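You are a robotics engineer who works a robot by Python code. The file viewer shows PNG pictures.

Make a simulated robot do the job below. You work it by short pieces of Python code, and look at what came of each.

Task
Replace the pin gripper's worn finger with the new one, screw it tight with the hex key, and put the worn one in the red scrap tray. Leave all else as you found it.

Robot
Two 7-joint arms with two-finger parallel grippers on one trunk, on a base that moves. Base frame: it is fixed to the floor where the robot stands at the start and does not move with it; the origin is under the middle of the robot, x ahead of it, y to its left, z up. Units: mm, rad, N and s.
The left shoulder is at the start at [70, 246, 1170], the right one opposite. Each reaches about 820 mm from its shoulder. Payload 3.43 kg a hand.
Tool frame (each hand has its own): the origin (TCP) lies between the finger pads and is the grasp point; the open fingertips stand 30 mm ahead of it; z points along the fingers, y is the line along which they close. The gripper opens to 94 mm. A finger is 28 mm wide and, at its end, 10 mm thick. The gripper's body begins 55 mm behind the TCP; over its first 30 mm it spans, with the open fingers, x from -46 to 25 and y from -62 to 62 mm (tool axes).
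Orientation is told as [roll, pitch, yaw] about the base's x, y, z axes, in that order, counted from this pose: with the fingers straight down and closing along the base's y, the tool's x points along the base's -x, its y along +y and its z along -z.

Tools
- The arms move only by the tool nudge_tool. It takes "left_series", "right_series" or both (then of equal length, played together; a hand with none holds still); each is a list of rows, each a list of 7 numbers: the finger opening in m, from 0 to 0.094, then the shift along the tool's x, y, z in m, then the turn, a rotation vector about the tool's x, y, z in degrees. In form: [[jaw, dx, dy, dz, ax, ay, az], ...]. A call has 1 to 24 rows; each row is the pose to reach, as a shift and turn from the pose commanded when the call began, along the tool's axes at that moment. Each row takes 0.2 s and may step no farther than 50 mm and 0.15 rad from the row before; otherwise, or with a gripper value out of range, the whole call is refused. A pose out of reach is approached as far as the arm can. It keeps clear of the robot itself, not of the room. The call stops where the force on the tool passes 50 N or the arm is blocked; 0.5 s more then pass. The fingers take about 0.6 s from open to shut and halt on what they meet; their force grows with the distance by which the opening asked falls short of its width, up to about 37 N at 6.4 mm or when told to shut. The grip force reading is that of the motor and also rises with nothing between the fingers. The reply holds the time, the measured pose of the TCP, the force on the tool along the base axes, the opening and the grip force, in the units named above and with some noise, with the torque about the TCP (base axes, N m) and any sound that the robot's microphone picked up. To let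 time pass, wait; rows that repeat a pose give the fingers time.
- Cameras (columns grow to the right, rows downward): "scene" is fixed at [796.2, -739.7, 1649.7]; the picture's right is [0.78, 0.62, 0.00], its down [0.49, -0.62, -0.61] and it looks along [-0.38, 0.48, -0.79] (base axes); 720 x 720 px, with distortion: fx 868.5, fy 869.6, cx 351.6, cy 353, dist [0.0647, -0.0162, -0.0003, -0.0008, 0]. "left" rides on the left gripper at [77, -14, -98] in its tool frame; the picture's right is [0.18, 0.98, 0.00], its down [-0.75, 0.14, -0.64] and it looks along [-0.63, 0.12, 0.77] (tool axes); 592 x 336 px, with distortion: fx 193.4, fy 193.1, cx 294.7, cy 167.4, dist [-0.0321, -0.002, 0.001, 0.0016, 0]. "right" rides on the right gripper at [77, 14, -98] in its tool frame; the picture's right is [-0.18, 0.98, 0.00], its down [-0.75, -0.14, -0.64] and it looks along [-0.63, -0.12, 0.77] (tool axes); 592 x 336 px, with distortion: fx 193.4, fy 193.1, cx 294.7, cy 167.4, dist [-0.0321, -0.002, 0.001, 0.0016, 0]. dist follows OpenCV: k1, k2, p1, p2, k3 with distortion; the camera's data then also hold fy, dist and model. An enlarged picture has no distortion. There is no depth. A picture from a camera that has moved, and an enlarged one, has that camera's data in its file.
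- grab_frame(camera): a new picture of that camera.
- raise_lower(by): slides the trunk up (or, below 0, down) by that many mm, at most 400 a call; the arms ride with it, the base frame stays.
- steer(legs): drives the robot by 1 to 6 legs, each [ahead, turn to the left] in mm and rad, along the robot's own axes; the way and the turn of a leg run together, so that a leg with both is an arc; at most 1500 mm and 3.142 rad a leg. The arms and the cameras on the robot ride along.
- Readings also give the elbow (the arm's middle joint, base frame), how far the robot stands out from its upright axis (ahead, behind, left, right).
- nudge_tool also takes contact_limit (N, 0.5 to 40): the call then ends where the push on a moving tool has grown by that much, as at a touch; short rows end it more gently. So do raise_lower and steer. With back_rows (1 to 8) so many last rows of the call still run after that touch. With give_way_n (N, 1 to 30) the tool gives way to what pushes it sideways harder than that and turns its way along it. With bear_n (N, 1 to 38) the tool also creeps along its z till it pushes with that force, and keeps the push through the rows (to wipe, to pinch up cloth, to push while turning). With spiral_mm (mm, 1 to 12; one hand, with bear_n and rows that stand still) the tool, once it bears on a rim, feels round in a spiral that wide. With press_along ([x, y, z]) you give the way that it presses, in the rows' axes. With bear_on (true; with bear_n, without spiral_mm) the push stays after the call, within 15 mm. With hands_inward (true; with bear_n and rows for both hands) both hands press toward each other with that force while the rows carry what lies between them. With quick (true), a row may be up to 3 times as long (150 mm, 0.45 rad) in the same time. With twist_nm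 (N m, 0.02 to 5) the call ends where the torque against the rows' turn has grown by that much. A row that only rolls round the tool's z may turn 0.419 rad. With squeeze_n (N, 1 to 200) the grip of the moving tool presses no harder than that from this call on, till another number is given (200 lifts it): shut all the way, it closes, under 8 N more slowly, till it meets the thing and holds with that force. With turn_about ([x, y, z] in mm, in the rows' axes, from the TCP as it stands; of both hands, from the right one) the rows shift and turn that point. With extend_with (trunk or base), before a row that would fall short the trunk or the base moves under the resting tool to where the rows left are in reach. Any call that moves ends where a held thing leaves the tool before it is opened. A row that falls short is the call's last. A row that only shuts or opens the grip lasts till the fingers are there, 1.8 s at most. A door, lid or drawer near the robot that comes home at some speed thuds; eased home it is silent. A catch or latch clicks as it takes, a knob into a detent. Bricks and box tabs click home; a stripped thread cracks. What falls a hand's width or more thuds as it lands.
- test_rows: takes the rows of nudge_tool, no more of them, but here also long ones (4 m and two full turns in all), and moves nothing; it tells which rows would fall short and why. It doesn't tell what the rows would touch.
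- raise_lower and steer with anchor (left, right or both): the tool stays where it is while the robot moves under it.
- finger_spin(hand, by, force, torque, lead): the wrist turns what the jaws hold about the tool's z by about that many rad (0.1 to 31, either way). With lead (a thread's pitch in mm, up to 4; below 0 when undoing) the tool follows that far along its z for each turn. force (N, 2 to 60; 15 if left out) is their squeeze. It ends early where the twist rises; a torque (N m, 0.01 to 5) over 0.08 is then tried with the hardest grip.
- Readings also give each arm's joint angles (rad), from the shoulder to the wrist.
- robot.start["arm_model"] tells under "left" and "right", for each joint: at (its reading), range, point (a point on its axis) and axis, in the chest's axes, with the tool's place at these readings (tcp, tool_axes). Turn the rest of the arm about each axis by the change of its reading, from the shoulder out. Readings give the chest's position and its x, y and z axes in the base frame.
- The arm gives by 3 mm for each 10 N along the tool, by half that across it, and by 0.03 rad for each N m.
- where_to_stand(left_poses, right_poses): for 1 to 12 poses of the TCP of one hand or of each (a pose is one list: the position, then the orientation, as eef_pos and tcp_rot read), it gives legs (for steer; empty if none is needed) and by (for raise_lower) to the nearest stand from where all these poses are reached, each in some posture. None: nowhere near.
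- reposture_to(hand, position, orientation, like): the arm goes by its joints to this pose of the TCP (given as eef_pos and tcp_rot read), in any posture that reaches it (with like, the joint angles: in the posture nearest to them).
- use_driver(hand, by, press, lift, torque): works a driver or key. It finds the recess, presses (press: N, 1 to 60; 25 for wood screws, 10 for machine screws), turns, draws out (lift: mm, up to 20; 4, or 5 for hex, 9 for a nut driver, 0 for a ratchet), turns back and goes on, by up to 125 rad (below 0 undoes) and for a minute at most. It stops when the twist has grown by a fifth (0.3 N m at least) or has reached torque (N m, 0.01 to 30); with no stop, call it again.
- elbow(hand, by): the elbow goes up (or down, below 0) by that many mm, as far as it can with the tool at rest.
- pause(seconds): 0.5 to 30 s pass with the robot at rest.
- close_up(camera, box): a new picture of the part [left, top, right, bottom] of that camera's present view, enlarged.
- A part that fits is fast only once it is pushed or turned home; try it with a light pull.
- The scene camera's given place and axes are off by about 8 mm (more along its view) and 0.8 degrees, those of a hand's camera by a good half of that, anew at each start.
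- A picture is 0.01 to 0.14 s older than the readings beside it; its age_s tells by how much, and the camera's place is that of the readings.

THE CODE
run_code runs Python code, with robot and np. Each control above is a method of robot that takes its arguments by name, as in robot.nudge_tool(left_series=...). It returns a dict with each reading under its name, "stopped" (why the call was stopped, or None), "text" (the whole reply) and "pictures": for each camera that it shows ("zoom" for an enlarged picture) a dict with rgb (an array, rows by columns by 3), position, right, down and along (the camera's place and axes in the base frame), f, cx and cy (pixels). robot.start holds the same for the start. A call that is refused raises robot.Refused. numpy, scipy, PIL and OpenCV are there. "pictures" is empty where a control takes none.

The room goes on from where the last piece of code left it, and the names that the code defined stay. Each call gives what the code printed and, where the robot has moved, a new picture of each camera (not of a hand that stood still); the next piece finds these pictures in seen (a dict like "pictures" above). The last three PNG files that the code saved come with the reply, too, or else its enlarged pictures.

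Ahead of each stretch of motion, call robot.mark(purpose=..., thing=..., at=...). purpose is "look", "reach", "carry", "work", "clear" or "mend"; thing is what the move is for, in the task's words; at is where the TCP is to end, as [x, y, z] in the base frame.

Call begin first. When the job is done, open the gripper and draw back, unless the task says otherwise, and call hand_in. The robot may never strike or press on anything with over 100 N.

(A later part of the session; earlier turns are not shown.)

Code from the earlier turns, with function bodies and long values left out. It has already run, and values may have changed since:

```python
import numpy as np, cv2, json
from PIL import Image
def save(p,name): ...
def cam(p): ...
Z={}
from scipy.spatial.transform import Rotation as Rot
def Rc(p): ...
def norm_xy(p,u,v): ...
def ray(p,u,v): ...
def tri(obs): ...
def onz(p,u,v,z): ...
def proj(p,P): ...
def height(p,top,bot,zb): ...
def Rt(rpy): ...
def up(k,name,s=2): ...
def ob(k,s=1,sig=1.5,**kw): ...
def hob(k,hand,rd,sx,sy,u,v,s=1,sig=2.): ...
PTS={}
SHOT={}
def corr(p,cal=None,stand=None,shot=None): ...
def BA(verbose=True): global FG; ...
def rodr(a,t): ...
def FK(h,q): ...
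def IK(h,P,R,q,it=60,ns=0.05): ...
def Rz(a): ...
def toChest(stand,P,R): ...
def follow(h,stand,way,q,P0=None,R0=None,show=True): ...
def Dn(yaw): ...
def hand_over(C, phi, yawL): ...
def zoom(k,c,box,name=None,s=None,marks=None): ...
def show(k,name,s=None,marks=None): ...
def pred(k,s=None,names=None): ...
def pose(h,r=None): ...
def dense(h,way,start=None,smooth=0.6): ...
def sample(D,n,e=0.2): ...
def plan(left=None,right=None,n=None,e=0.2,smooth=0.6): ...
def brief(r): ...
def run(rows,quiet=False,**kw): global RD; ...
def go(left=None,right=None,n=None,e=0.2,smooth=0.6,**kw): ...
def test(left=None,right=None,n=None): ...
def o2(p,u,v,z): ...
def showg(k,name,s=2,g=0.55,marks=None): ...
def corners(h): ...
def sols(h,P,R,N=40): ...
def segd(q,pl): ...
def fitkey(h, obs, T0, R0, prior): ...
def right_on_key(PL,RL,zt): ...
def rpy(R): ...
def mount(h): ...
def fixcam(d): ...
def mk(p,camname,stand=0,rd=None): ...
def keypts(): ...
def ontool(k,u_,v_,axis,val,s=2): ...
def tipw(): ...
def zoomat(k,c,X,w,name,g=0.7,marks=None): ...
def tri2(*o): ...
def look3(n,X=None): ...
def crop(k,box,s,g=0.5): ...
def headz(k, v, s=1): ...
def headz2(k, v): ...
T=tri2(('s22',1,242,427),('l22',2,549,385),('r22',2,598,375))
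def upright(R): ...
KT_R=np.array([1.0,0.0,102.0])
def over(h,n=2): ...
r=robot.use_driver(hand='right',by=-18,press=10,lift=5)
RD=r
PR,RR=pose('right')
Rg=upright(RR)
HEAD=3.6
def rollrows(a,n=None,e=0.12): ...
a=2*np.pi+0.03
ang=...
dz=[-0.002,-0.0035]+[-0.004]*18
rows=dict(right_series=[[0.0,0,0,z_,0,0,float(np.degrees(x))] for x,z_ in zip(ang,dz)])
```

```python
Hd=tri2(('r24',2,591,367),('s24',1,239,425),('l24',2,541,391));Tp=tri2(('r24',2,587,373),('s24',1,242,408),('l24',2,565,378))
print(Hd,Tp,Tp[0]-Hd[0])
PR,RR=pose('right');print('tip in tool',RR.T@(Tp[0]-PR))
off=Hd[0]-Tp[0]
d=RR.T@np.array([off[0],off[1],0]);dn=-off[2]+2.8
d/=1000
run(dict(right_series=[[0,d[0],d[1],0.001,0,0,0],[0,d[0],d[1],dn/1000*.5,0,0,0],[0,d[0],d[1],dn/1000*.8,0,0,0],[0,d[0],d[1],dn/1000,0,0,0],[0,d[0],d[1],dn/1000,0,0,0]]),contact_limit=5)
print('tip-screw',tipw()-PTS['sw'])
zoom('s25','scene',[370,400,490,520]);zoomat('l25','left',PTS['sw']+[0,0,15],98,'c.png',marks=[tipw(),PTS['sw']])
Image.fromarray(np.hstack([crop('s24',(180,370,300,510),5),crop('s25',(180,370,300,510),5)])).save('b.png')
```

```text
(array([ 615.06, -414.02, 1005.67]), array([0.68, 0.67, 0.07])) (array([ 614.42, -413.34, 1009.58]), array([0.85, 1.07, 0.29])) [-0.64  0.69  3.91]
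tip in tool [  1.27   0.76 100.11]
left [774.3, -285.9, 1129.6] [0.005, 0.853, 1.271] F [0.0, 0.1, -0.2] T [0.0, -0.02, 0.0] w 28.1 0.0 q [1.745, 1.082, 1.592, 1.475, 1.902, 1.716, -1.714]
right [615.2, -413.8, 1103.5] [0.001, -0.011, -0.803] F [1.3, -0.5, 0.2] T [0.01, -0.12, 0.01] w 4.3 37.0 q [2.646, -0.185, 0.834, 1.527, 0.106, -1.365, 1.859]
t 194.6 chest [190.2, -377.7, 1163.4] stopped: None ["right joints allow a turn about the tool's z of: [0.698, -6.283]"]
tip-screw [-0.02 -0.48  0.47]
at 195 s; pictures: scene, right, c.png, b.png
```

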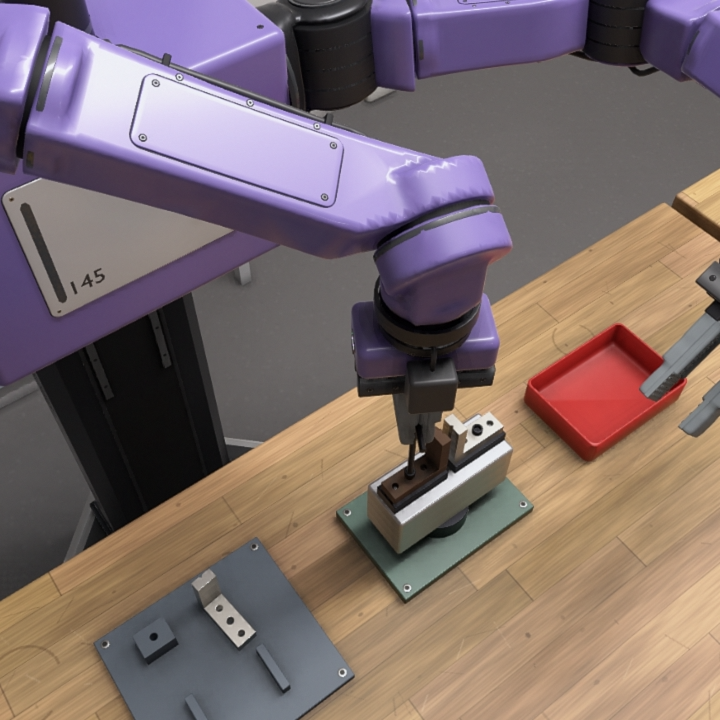

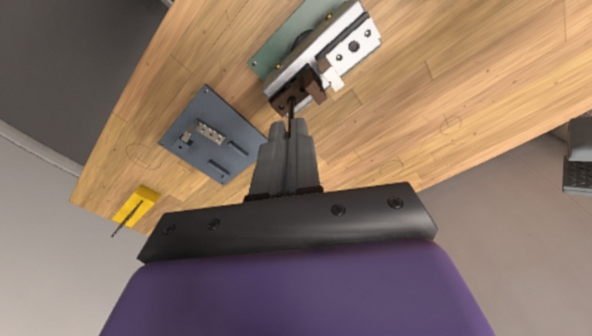

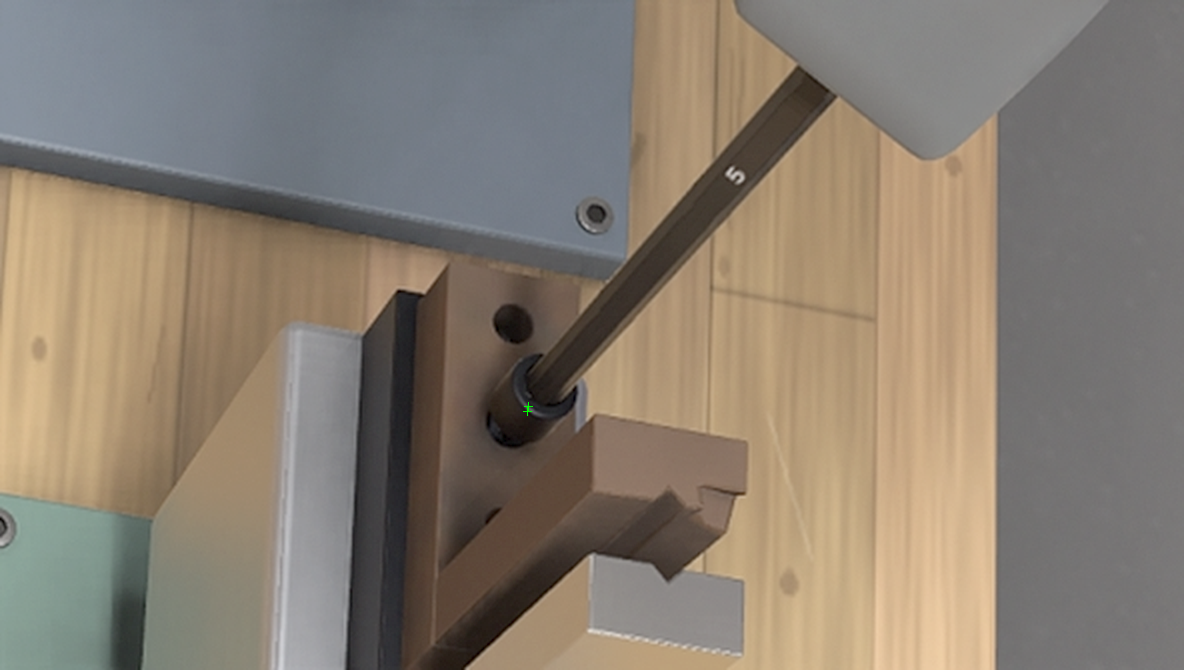

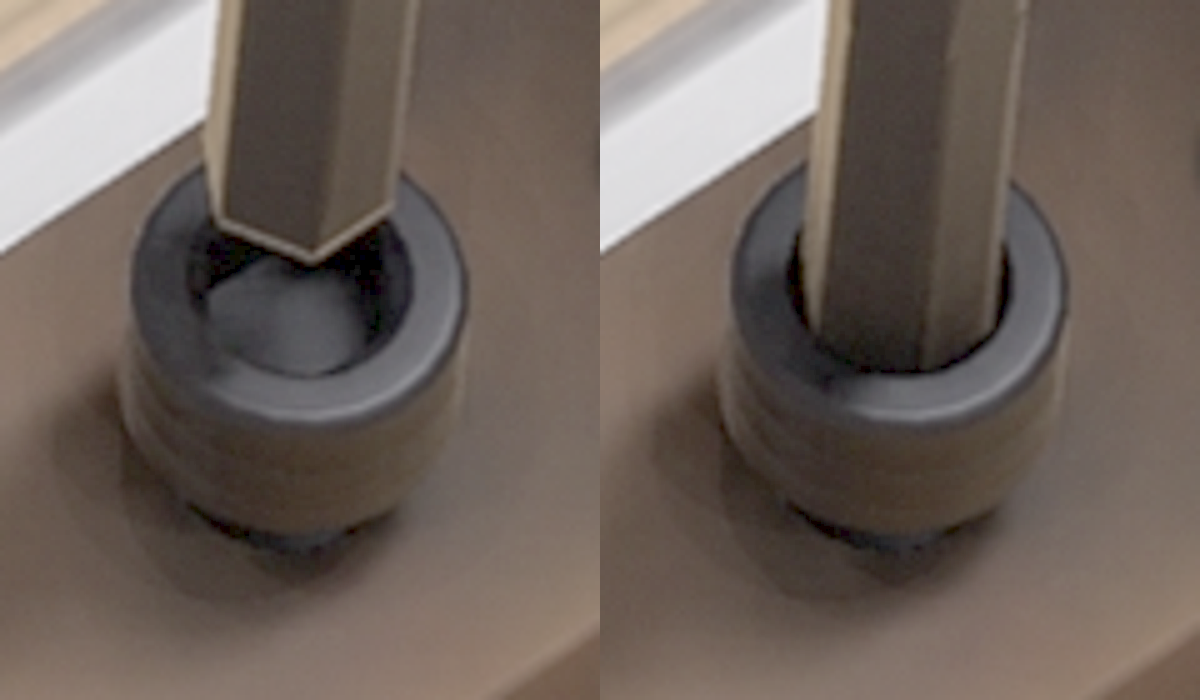

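```python
KT_R=np.array([1.1,0.4,101.0]);TA=[1.1,0.4,0.]
START=pose('right')
A=np.radians(300)+0.03
try:
    run(rollrows(-A),bear_n=4,turn_about=TA)
except robot.Refused as ex:
    print('refused',ex);run(rollrows(-A),bear_n=4)
print('tip-screw',tipw()-PTS['sw'])
zoom('s26','scene',[370,400,490,520])
Image.fromarray(np.hstack([crop('s25',(180,370,300,510),5),crop('s26',(180,370,300,510),5)])).save('b.png')
```

```text
left [773.9, -285.7, 1129.9] [0.004, 0.853, 1.269] F [-0.1, 0.3, 0.2] T [-0.01, -0.02, -0.01] w 28.1 0.1 q [1.745, 1.082, 1.592, 1.475, 1.902, 1.716, -1.714]
right [614.4, -413.8, 1102.8] [0.009, -0.009, -1.826] F [0.1, 0.5, 2.3] T [0.02, -0.09, 0.0] w 4.3 36.9 q [1.747, 0.089, 1.754, 1.529, -0.616, -2.227, -2.459]
t 198.1 chest [189.8, -377.5, 1163.5] stopped: None ["right joints allow a turn about the tool's z of: [5.061, -1.047]"]
tip-screw [ 0.33 -0.61  0.78]
at 198 s; pictures: scene, right, b.png
```

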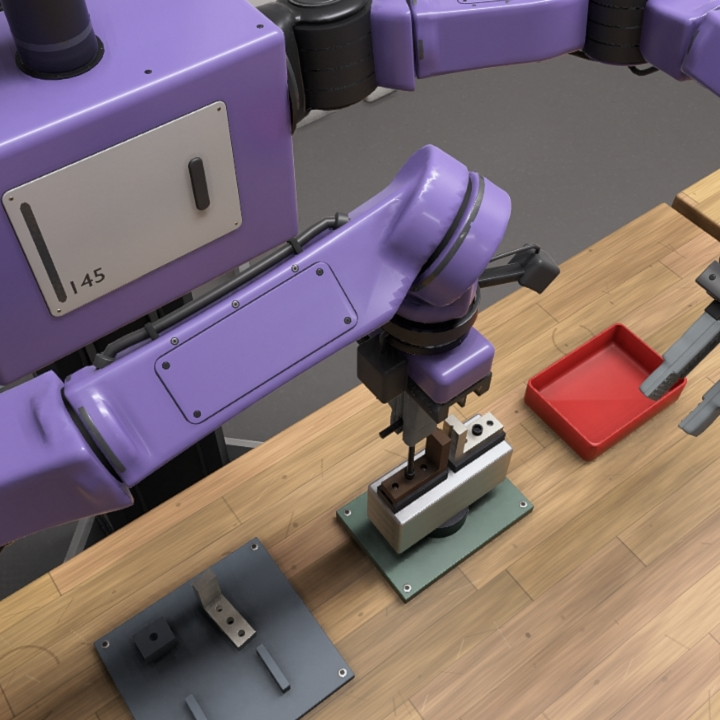

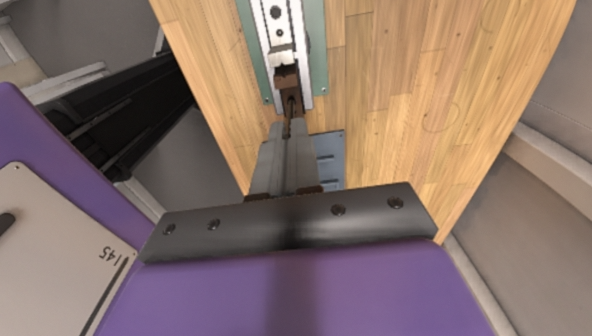

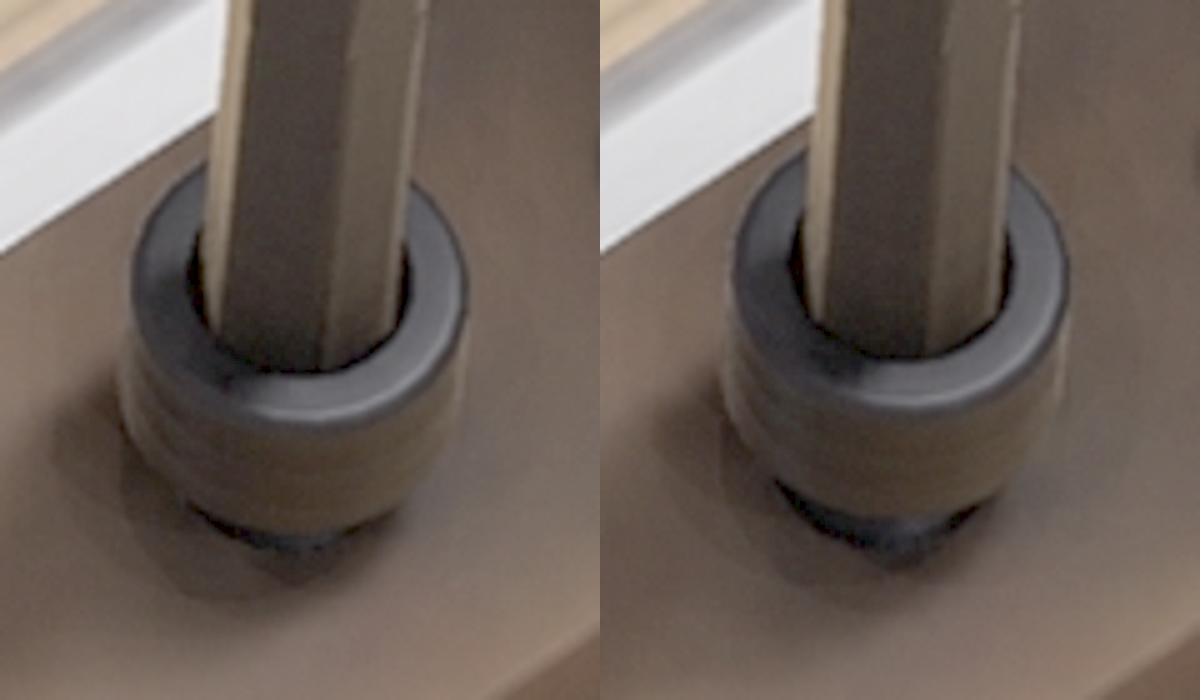

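```python
def gray(k): return cv2.GaussianBlur(np.sqrt(Z[k]['rgb'].astype(np.float32).mean(2)),(0,0),0.8)
def headshift(k,ref,y0):
    T=cv2.resize(gray(ref)[y0-9:y0+7,222:262],None,fx=4,fy=4,interpolation=cv2.INTER_CUBIC)
    I=cv2.resize(gray(k)[y0-9-25:y0+7+25,222-8:262+8],None,fx=4,fy=4,interpolation=cv2.INTER_CUBIC)
    m=cv2.matchTemplate(I,T,cv2.TM_CCOEFF_NORMED);j,i=np.unravel_index(m.argmax(),m.shape)
    return -(j/4-25)/3.5,(i/4-8)/7,m.max()
print(headshift('s25','s26',450))
HEAD=4.45;NS=[30]
def rewind(a,lift=6.5):
    rr=rollrows(a)['right_series']
    rows=[[0,0,0,-lift/1000*.5,0,0,0],[0,0,0,-lift/1000,0,0,0]]+[[0,0,0,-lift/1000,0,0,x[6]] for x in rr]
    run(dict(right_series=rows),quiet=True,turn_about=TA)
def setin(xy,ztip,lim=5):
    PR,RR=pose('right');t=tipw();d=RR.T@np.array([xy[0]-t[0],xy[1]-t[1],0])*0.8/1000;dn=(t[2]-ztip)/1000
    run(dict(right_series=[[0,d[0],d[1],dn*f,0,0,0] for f in (0.2,0.55,0.85,1)]),quiet=True,contact_limit=lim)
    t2=tipw();print(' before',(t-PTS['sw']).round(1),'in',(t2-PTS['sw']).round(1),'F',RD['right_force'],'yaw',RD['right_tcp_rot'],RD['stopped'])
    return t2[2]-ztip
XY=(START[0]+START[1]@KT_R)[:2];print(XY-PTS['sw'][:2])
ref='s26';y0=450
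for i in range(2):
    rewind(A)
    e=setin(XY,PTS['sw'][2]+HEAD-3.0)
    if e>1.5 or RD['stopped']: print('not in');break
    run(rollrows(-A),bear_n=4,turn_about=TA,quiet=True)
    k='s%d'%NS[0];NS[0]+=1;zoom(k,'scene',[370,400,490,520]);dh=headshift(k,ref,y0)
    print('stroke: tip',(tipw()-PTS['sw']).round(1),'F',RD['right_force'],RD['right_torque'],'rise',np.round(dh,2),RD['stopped'],RD['text'].split('\n')[-1])
    Image.fromarray(np.hstack([crop(ref,(180,370,300,510),5),crop(k,(180,370,300,510),5)])).save('b.png')
    HEAD+=dh[0];y0=int(round(450-(HEAD-4.45)*3.5));ref=k
    if dh[0]<0.55:break
print(HEAD)
```

```text
(np.float64(-0.7857142857142857), np.float64(-0.07142857142857142), np.float32(0.990212))
[ 0.19 -0.12]
 before [-1.   0.   4.6] in [0.6 1.1 3.6] F [0.4, 0.7, 1.2] yaw [-0.002, -0.006, -0.804] None
not in
4.45
at 203 s; pictures: scene, right
```

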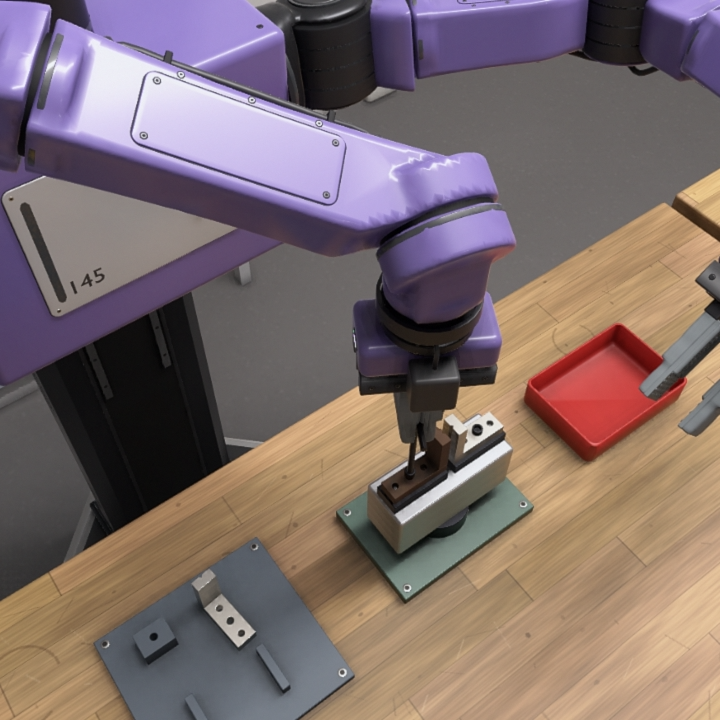

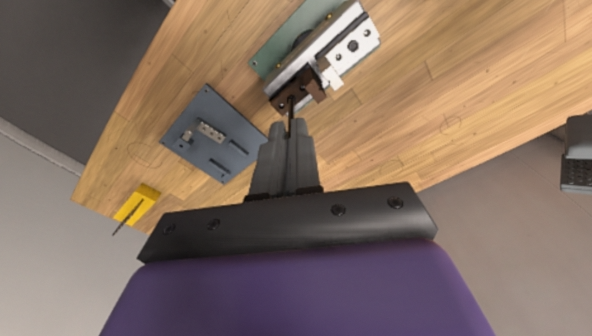

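```python
zoom('s27','scene',[370,400,490,520]);zoomat('l27','left',PTS['sw']+[0,0,15],98,'c.png',marks=[tipw(),PTS['sw']]);zoomat('r27','right',PTS['sw'],98,'a.png',marks=[tipw(),PTS['sw']])
Image.fromarray(np.hstack([crop('s26',(180,370,300,510),5),crop('s27',(180,370,300,510),5)])).save('b.png');print(headshift('s27','s26',450));print(RD['text'])
```

```text
(np.float64(-0.0), np.float64(0.03571428571428571), np.float32(0.9951615))
time_s: 202.9
left_eef_pos: [773.7, -285.6, 1130.0]
left_tcp_rot: [0.004, 0.853, 1.269]
left_force: [-0.1, -1.0, -0.4]
left_torque: [0.04, -0.01, -0.01]
left_grip_width: 28.1
left_grip_force: 0.1
left_joint angles: [1.745, 1.082, 1.592, 1.475, 1.902, 1.716, -1.714]
left_elbow: [537.9, 34.5, 1193.4]
right_eef_pos: [616.2, -412.7, 1105.6]
right_tcp_rot: [-0.002, -0.006, -0.804]
right_force: [0.4, 0.7, 1.2]
right_torque: [0.0, 0.03, 0.04]
right_grip_width: 4.3
right_grip_force: 36.7
right_joint angles: [2.646, -0.19, 0.831, 1.511, 0.122, -1.382, 1.855]
right_elbow: [356.1, -602.5, 1400.9]
right joints allow a turn about the tool's z of: [0.524, -6.283]
trunk travel left (down, up): [-744.0, 96.0]
robot x, y, heading: [191.7, -380.8, -0.268]
stands out: [590.0, 272.0, 551.0, 310.0]
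chest position: [189.6, -377.4, 1163.3]
chest axes: [[0.9642, -0.2652, 0.0002], [0.2652, 0.9642, -0.0003], [-0.0001, 0.0003, 1.0]]
at 203 s; pictures: c.png, a.png, b.png
```

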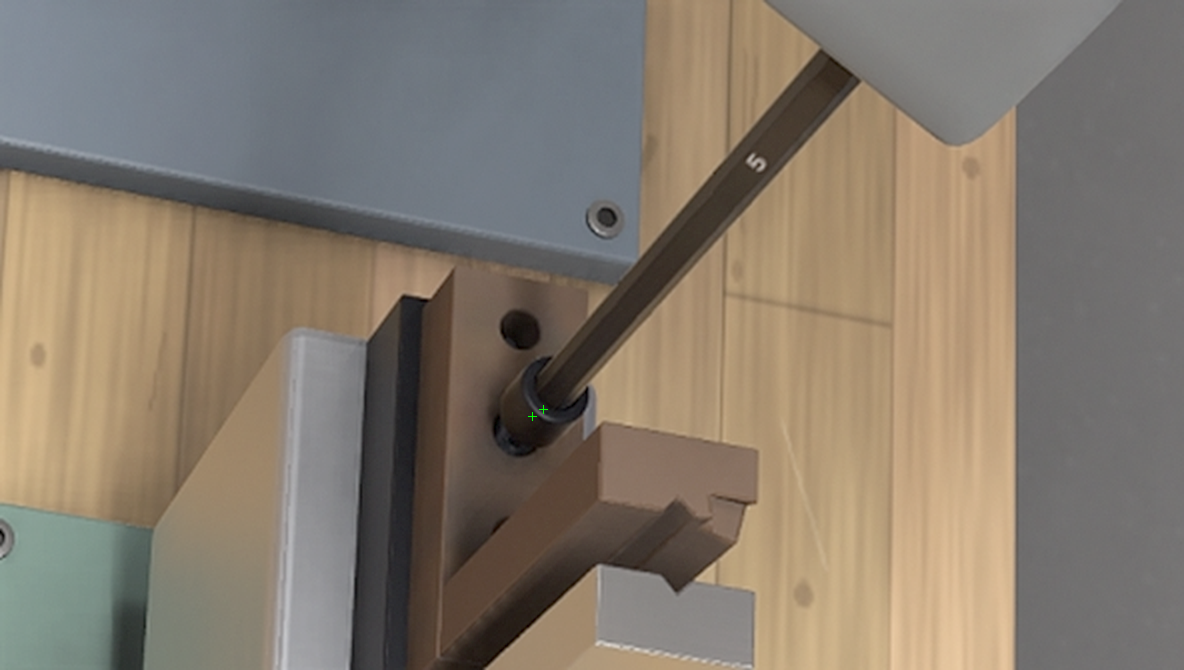

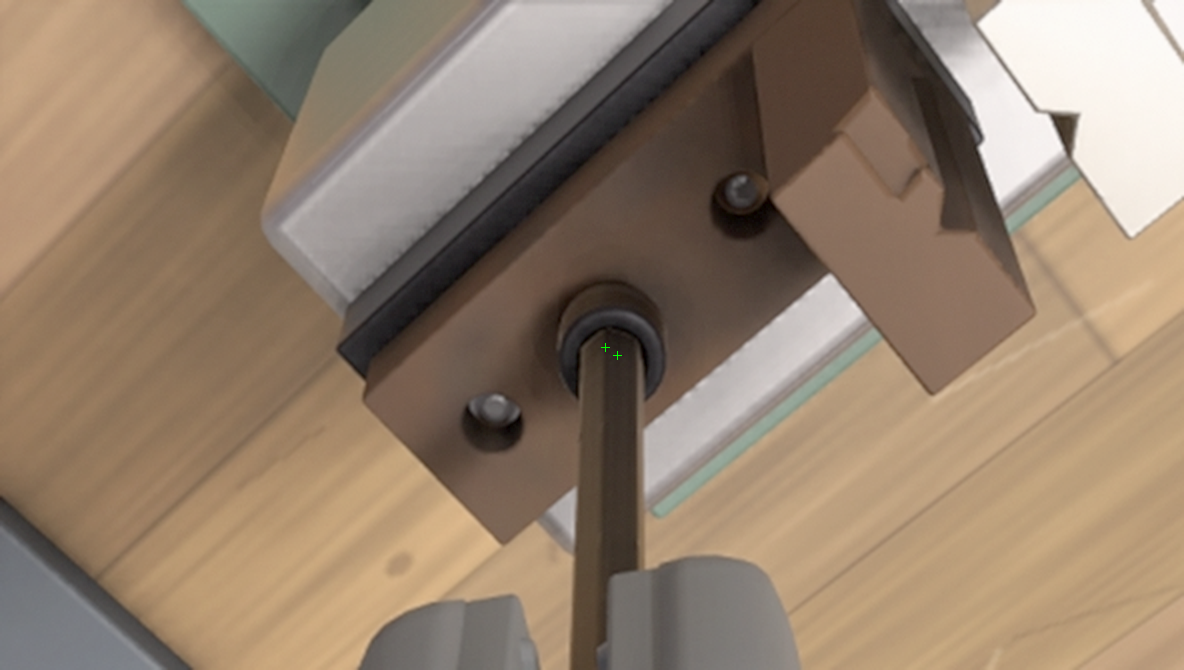

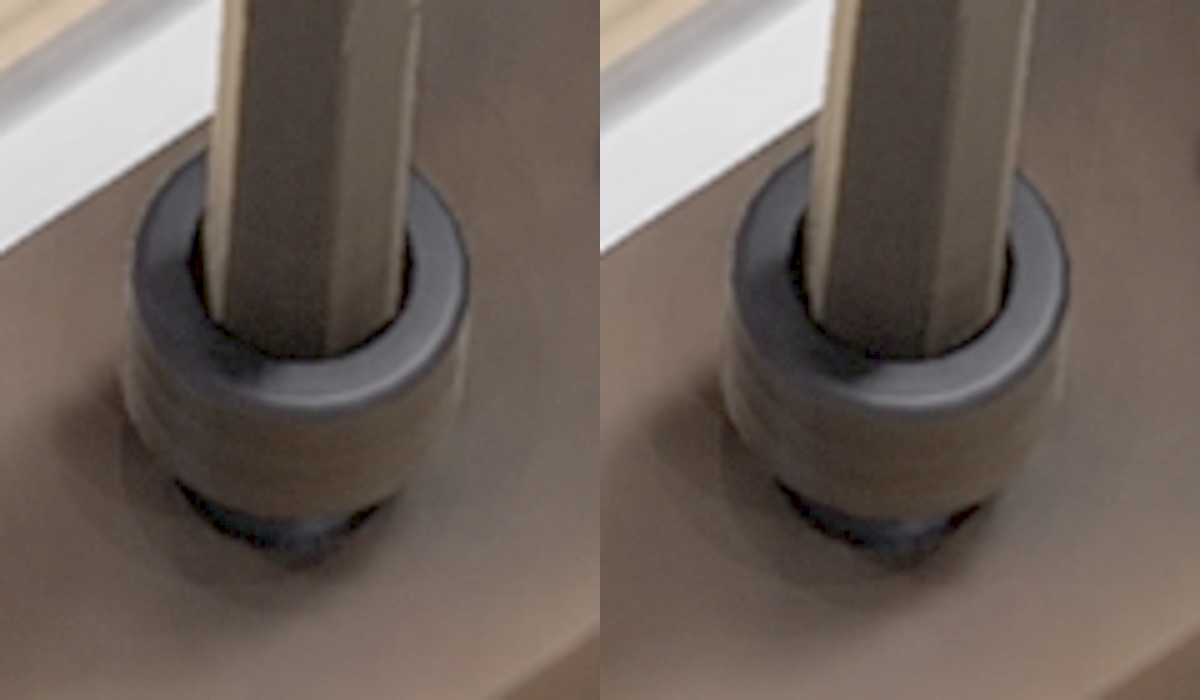

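```python
def stroke_undo():
    global HEAD,ref,y0
    run(rollrows(-A),bear_n=4,turn_about=TA,quiet=True)
    k='s%d'%NS[0];NS[0]+=1;zoom(k,'scene',[370,400,490,520]);dh=headshift(k,ref,y0)
    print('stroke: tip',(tipw()-PTS['sw']).round(1),'F',RD['right_force'],RD['right_torque'],'rise',np.round(dh,2),RD['stopped'],RD['text'].split('\n')[-1])
    Image.fromarray(np.hstack([crop(ref,(180,360,300,500),5),crop(k,(180,360,300,500),5)])).save('b.png')
    HEAD+=dh[0];y0=int(round(450-(HEAD-4.45)*3.5));ref=k
    return dh[0]
dh=stroke_undo()
for i in range(2):
    if dh<0.55:break
    rewind(A,9)
    e=setin(XY,PTS['sw'][2]+HEAD-3.5)
    if e>2.8 or RD['stopped']: print('not in');break
    dh=stroke_undo()
print(HEAD)
```

```text
stroke: tip [0.9 0.2 1.3] F [-0.3, 0.2, 4.5] [0.01, -0.03, 0.0] rise [0.57 0.39 1.  ] None chest axes: [[0.9642, -0.2652, 0.0004], [0.2652, 0.9642, 0.0], [-0.0004, 0.0001, 1.0]]
 before [0.4 0.5 8.4] in [1.3 0.1 2. ] F [-1.3, 0.3, 0.6] yaw [-0.003, -0.005, -0.806] None
stroke: tip [ 1.2 -0.9  1.8] F [-0.5, 0.6, 5.1] [0.0, -0.03, -0.01] rise [-0.   -0.25  1.  ] None chest axes: [[0.9642, -0.2652, 0.0004], [0.2652, 0.9642, 0.0], [-0.0004, 0.0002, 1.0]]
5.021428571428571
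at 215 s; pictures: scene, right, b.png
```

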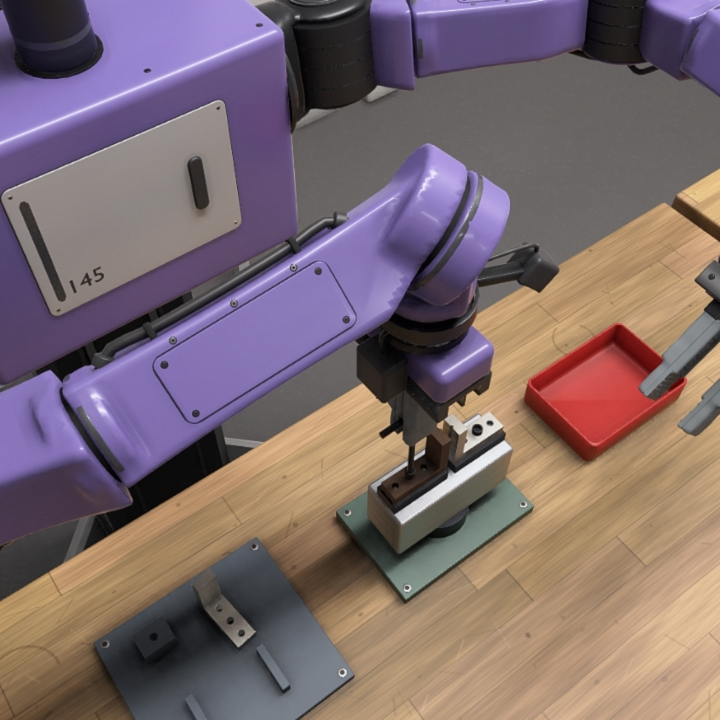

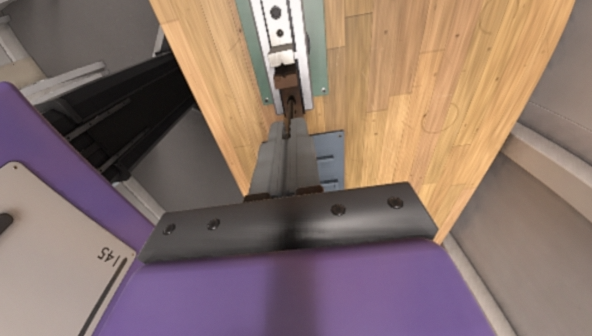

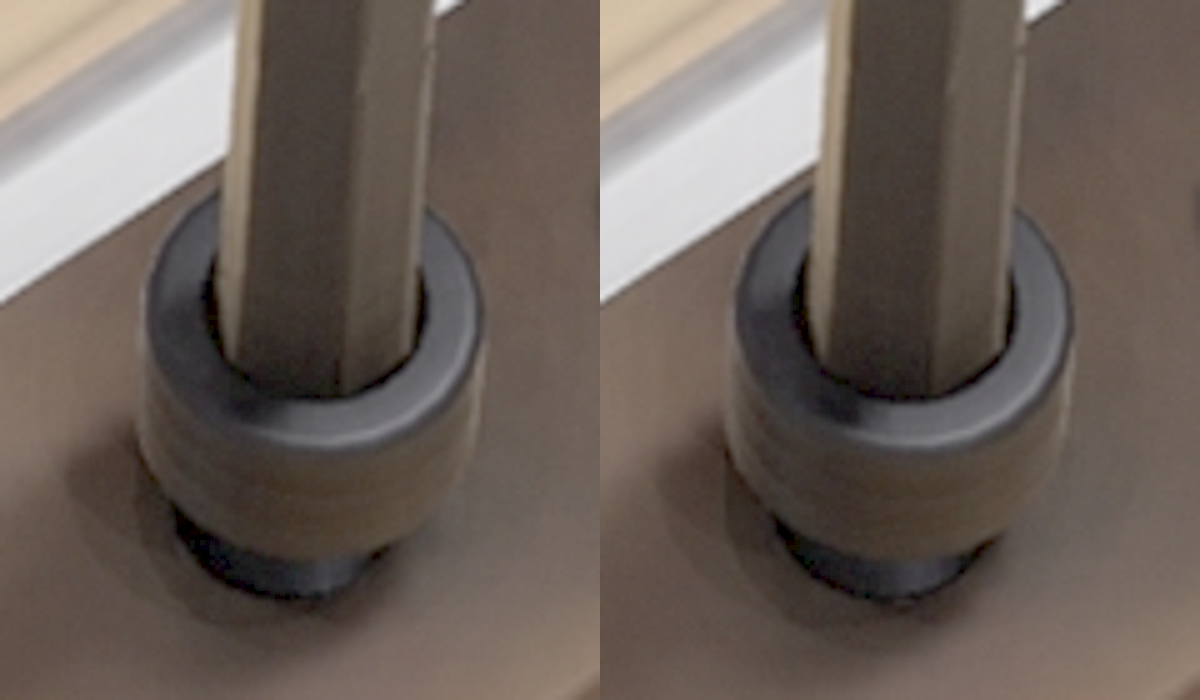

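```python
yg=np.arctan2(*(PTS['sg']-PTS['sw'])[1::-1]);ug=np.array([np.cos(yg),np.sin(yg),0]);ng=np.array([ug[1],-ug[0],0]);print(yg)
RWAIT=np.array([520,-880,1150.])
robot.mark(purpose='clear',thing='hex key',at=list(map(float,RWAIT)))
run(dict(right_series=[[0,0,0,-z_/1000,0,0,0] for z_ in (2,5,9,13)]))
zoom('s33','scene',[370,400,490,520],'a.png');print(headshift('s33',ref,y0))
PR,RR=pose('right');PL,RL=pose('left')
Dr=dense('right',[(PR+[0,-10,30],RR,0),(RWAIT,Dn(3.55),0)])
LPRE=PTS['sw']*[1,1,0]+[0,0,995.3+30+50]
Dl=dense('left',[(LPRE+[25,30,25],rodr(ng,-0.2)@Dn(yg),22),(LPRE,Dn(yg),20)])
rows=dict(right_series=sample(Dr,17,0.25),left_series=[[0.028,0,0,0,0,0,0]]*6+sample(Dl,13,0.25));rows['right_series']+=rows['right_series'][-1:]*2
print(robot.test_rows(**rows)['text'])
```

```text
1.2928441321408812
left [775.9, -285.5, 1129.5] [0.004, 0.853, 1.269] F [0.5, 0.0, -0.7] T [0.02, -0.01, -0.01] w 28.1 0.0 q [1.747, 1.082, 1.593, 1.475, 1.902, 1.717, -1.714]
right [613.9, -413.2, 1113.4] [0.008, -0.006, -1.827] F [0.2, 0.5, -0.4] T [-0.04, -0.03, 0.01] w 4.3 37.1 q [1.765, 0.082, 1.773, 1.511, -0.581, -2.26, -2.443]
t 216.7 chest [191.8, -379.5, 1162.0] stopped: None ["right joints allow a turn about the tool's z of: [5.061, -1.047]"]
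(np.float64(-0.35714285714285715), np.float64(0.07142857142857142), np.float32(0.8101595))
every row is in reach
at 217 s; pictures: scene, right, a.png
```

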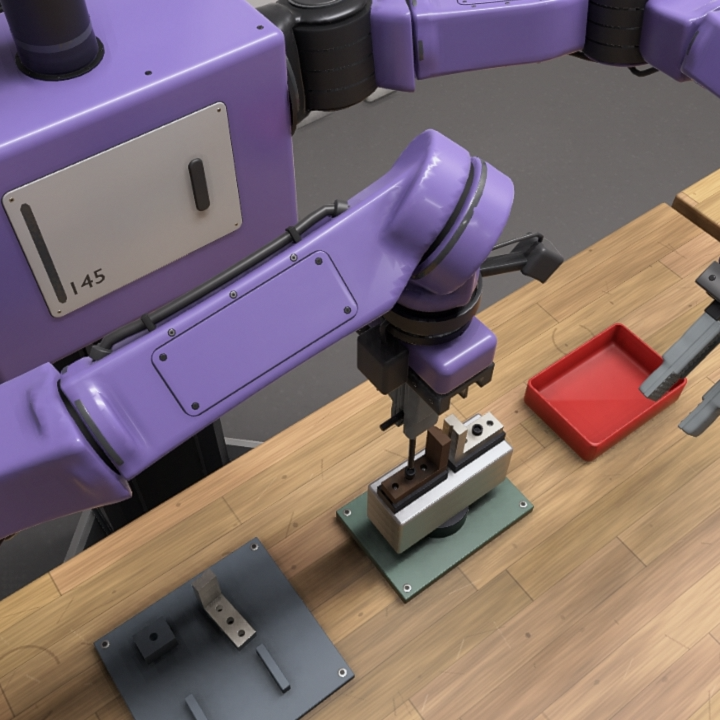

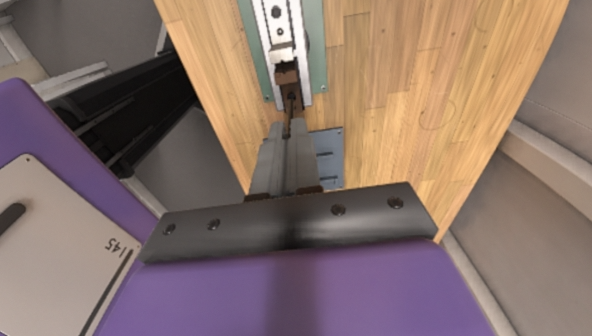

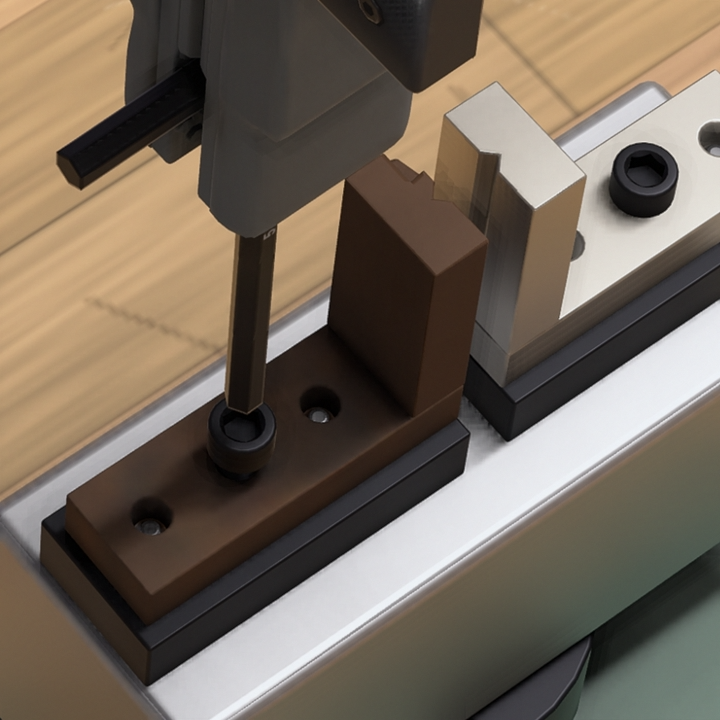

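```python
robot.mark(purpose='reach',thing='screw of the worn finger',at=list(map(float,LPRE-[0,0,49])))
run(rows)
SH=PTS['sw']+[0,0,5]
zoomat('l34','left',SH,110,'a.png',marks=[SH,PTS['wh1'],PTS['wh2']]+corners('left'));zoom('s34','scene',[370,400,490,520],'b.png',marks=[SH]+corners('left'))
```

```text
left [613.8, -411.4, 1074.3] [0.003, 0.0, 1.289] F [0.1, -1.2, -0.2] T [0.02, 0.03, 0.01] w 20.2 0.0 q [2.033, 0.628, 1.391, 1.958, 1.368, 1.847, -0.881]
right [521.8, -880.9, 1149.5] [-0.005, 0.003, -2.725] F [-0.3, -1.0, -0.2] T [-0.02, 0.02, -0.01] w 4.3 37.1 q [2.035, 1.292, 1.538, 1.744, -0.337, -2.552, -2.311]
t 221.1 chest [190.2, -377.1, 1162.2] stopped: None ["left joints allow a turn about the tool's z of: [2.094, -4.363]", "right joints allow a turn about the tool's z of: [5.76, -0.873]"]
at 221 s; pictures: scene, right, left, a.png, b.png
```

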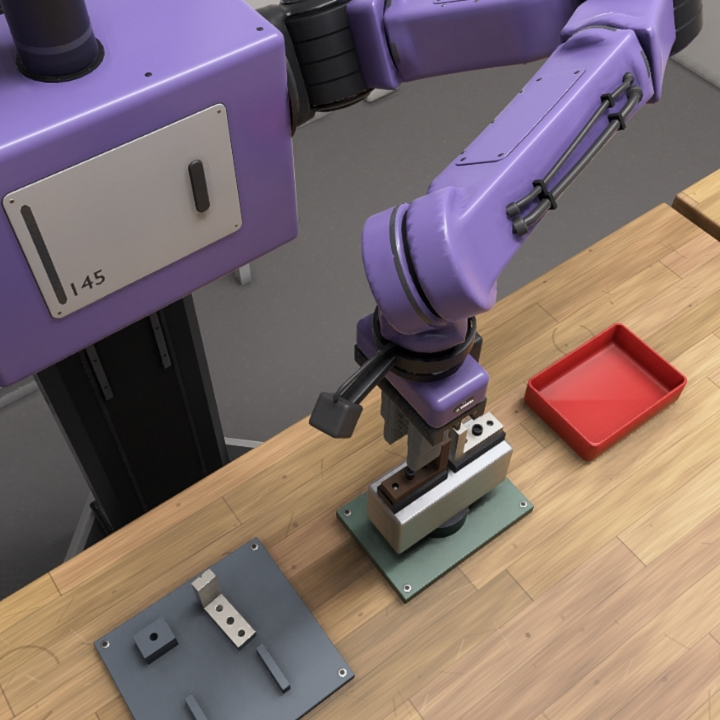

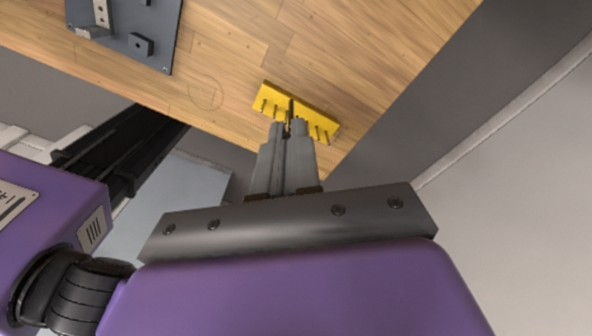

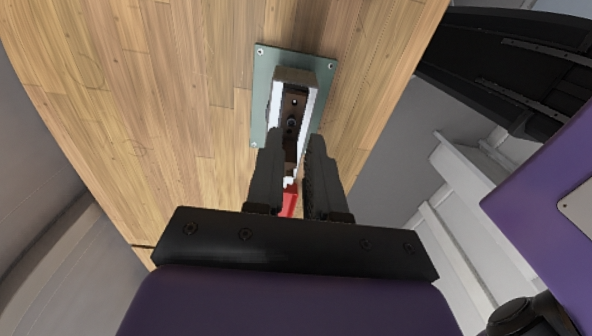

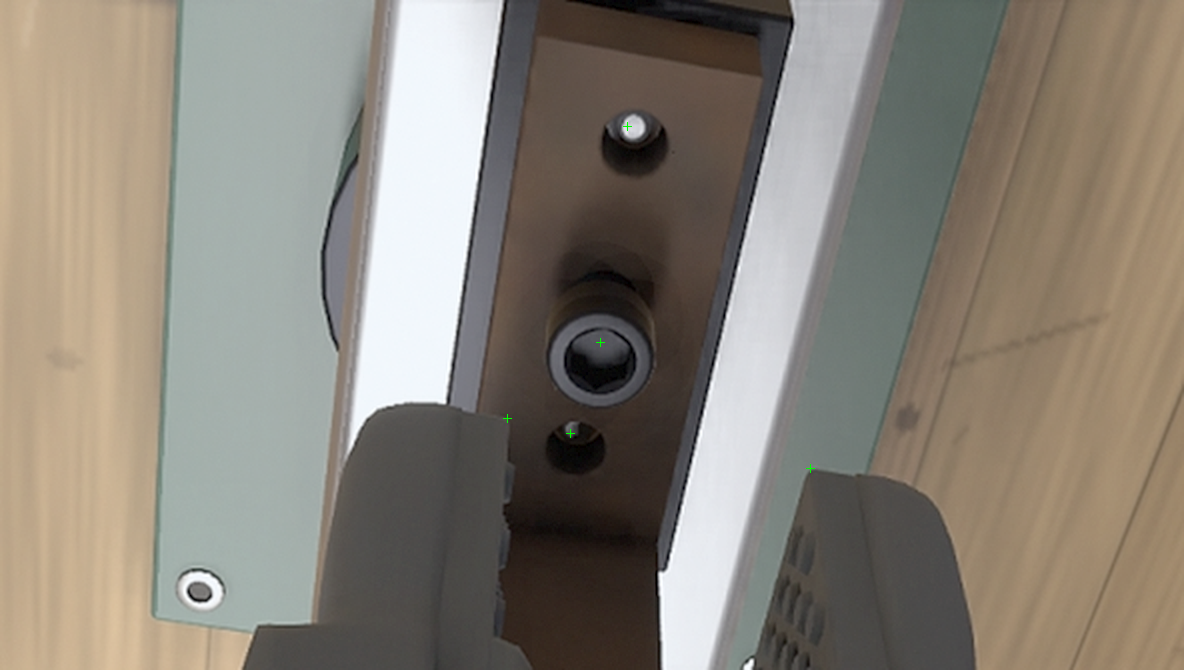

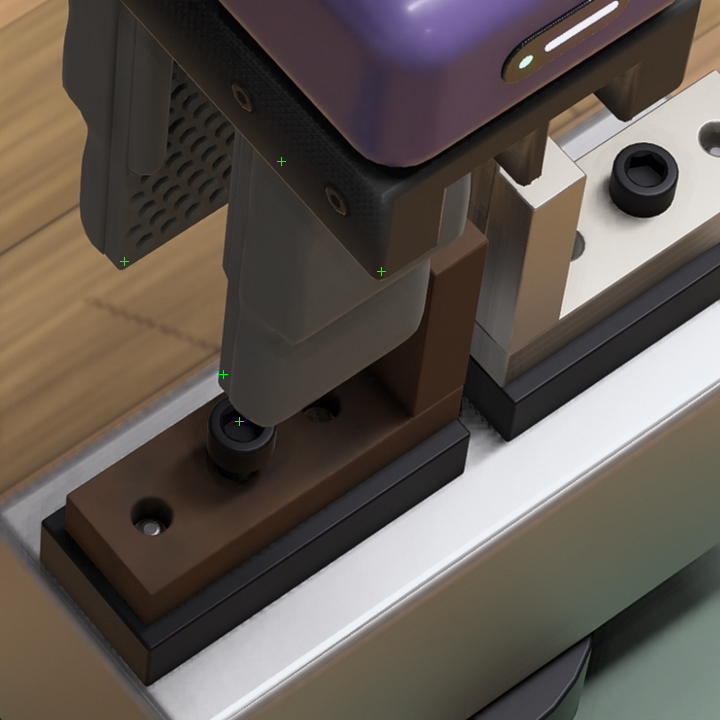

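```python
ob('l34',2,wh1=(634,143),wh2=(576,446),wc1=(535,36),wc2=(762,76),gb_fl=(200,590),sh=(601,359))
ob('s33',sig=2,sh=(241,424))
hob('s34','left',RD,1,1,123,269,1,sig=3)
BA(False);print(PTS['sh'],PTS['sw'],PTS['wh1'],PTS['wh2'])
def pose_c(k):
    p=Z[k];e=SHOT.get((p['cam'],)+tuple(np.round(p['P'],2)),np.zeros(6));return p['P']+e[:3],Rot.from_rotvec(e[3:]/1000).as_matrix()@p['R']
Pc,Rcc=pose_c('l34');print(Pc,pose('left')[0])
T=np.array([*PTS['sh'][:2],PTS['wh1'][2]+31.0]);PL,RL=pose('left')
go(left=[(T+PL-Pc,Dn(yg),16)],n=5,contact_limit=3)
zoomat('l35','left',PTS['sh'],98,'a.png',g=0.5,marks=[PTS['sh'],PTS['wh1']]);zoom('s35','scene',[370,400,490,520]);showg('s35','b.png',s=1,g=0.6)
```

```text
[ 615.76 -413.27 1006.3 ] [ 615.3  -413.22 1001.21] [ 611.31 -428.17  995.52] [ 619.79 -398.48  995.53]
[ 614.12 -412.43 1073.94] [ 613.8 -411.4 1074.3]
left [616.2, -413.0, 1027.1] [-0.006, 0.001, 1.298] F [0.1, -0.3, 0.3] T [0.01, -0.04, 0.02] w 15.4 0.0 q [1.951, 0.635, 1.346, 1.997, 1.309, 1.744, -0.799]
right [521.8, -881.0, 1149.5] [-0.005, 0.003, -2.725] F [-1.1, 0.3, -0.7] T [0.01, 0.01, -0.01] w 4.3 36.6 q [2.035, 1.292, 1.538, 1.744, -0.337, -2.552, -2.311]
t 224.1 chest [190.2, -377.2, 1162.2] stopped: None ["left joints allow a turn about the tool's z of: [2.094, -4.538]"]
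at 224 s; pictures: scene, left, a.png, b.png
```

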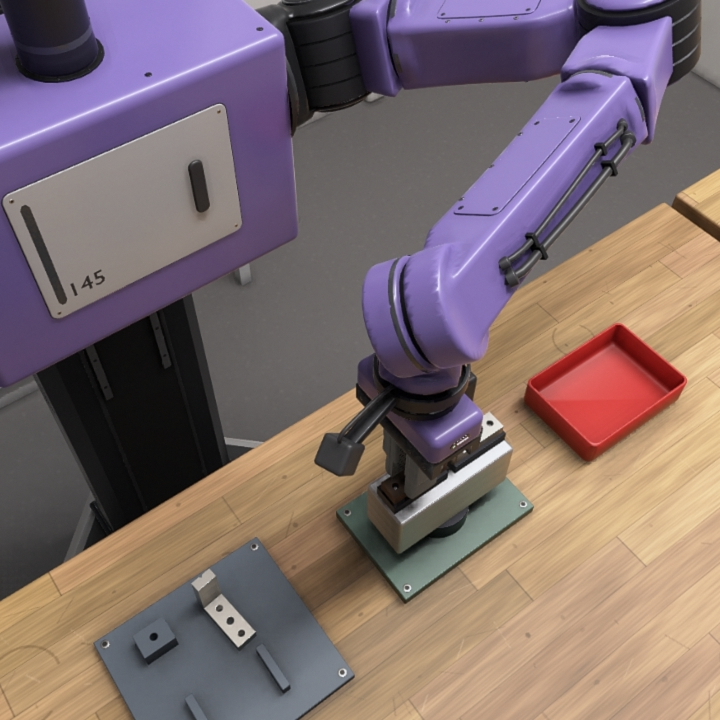

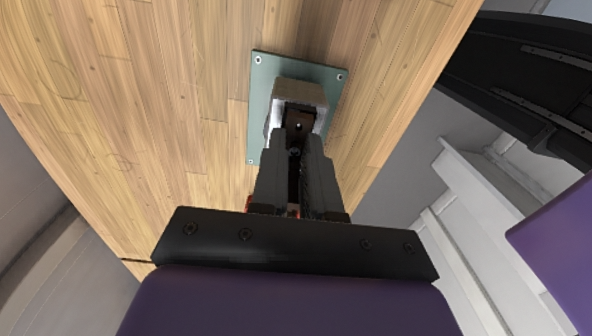

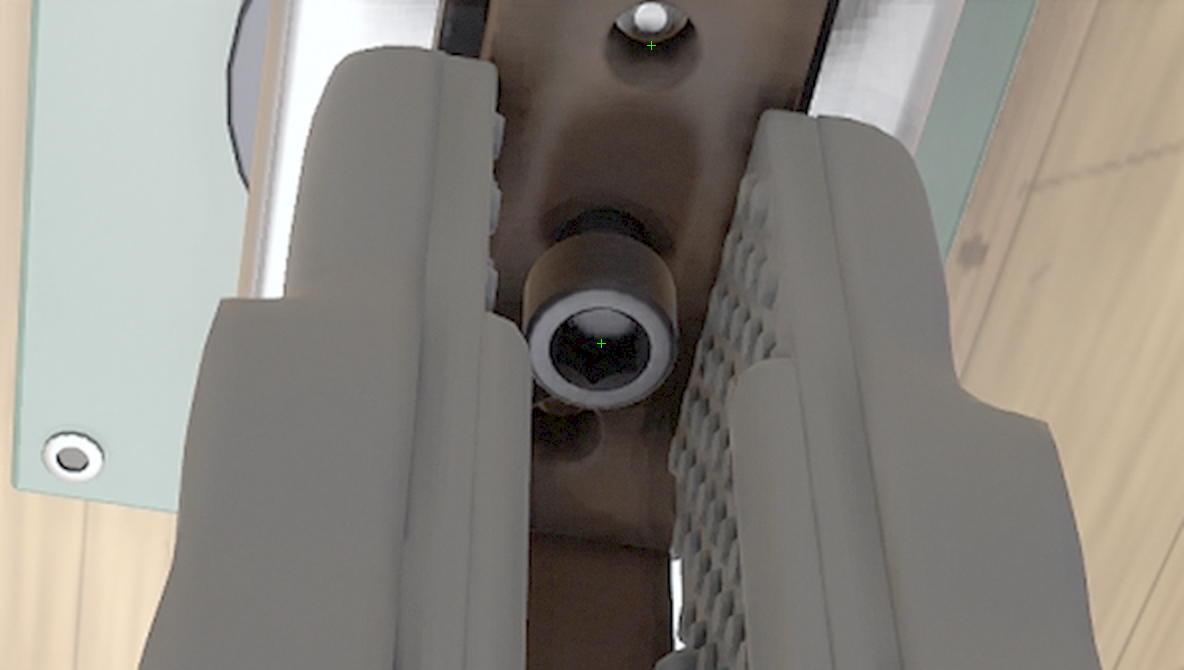

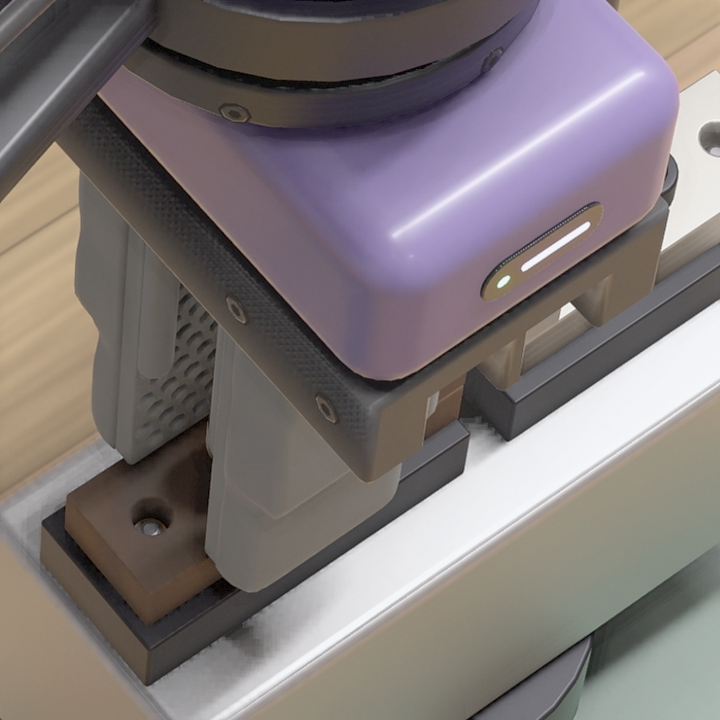

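```python
run(dict(left_series=[[0.0,0,0,0.0005,0,0,0],[0.0,0,0,0.0005,0,0,0]]),squeeze_n=15)
G_SCREW=pose('left')
zoomat('l36','left',PTS['sh'],98,'a.png',g=0.5)
robot.mark(purpose='carry',thing='screw of the worn finger',at=list(map(float,PTS['nh2']+[0,0,31])))
run(dict(left_series=[[0.0,0,0,-z_/1000,0,0,0] for z_ in (2,6,11,16,20)]),contact_limit=6)
PL,RL=pose('left')
zoomat('l37','left',PL+RL@[0,0,25],98,'b.png',g=0.5);zoom('s37','scene',[370,400,490,520]);showg('s37','c.png',s=1,g=0.6)
```

```text
left [616.2, -414.7, 1026.6] [-0.009, -0.006, 1.297] F [0.0, 0.5, 0.0] T [0.01, 0.02, -0.01] w 8.2 23.3 q [1.955, 0.628, 1.342, 1.997, 1.306, 1.747, -0.796]
right [521.7, -881.0, 1149.6] [-0.005, 0.003, -2.725] F [-0.1, 0.0, -0.2] T [0.01, -0.02, 0.03] w 4.3 37.1 q [2.035, 1.292, 1.538, 1.744, -0.337, -2.552, -2.311]
t 225.1 chest [190.1, -377.2, 1162.2] stopped: None ["left joints allow a turn about the tool's z of: [2.094, -4.538]"]
left [615.2, -413.1, 1046.0] [-0.009, -0.006, 1.297] F [-1.0, 0.7, 0.2] T [-0.01, 0.0, 0.02] w 8.2 23.0 q [1.991, 0.628, 1.36, 1.984, 1.332, 1.785, -0.826]
right [521.7, -881.0, 1149.5] [-0.005, 0.003, -2.725] F [0.4, 0.1, -0.7] T [0.0, -0.05, 0.01] w 4.3 37.0 q [2.035, 1.292, 1.538, 1.744, -0.337, -2.552, -2.311]
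t 226.5 chest [190.1, -377.3, 1162.2] stopped: None ["left joints allow a turn about the tool's z of: [2.094, -4.538]"]
at 227 s; pictures: scene, left, a.png, b.png, c.png
```

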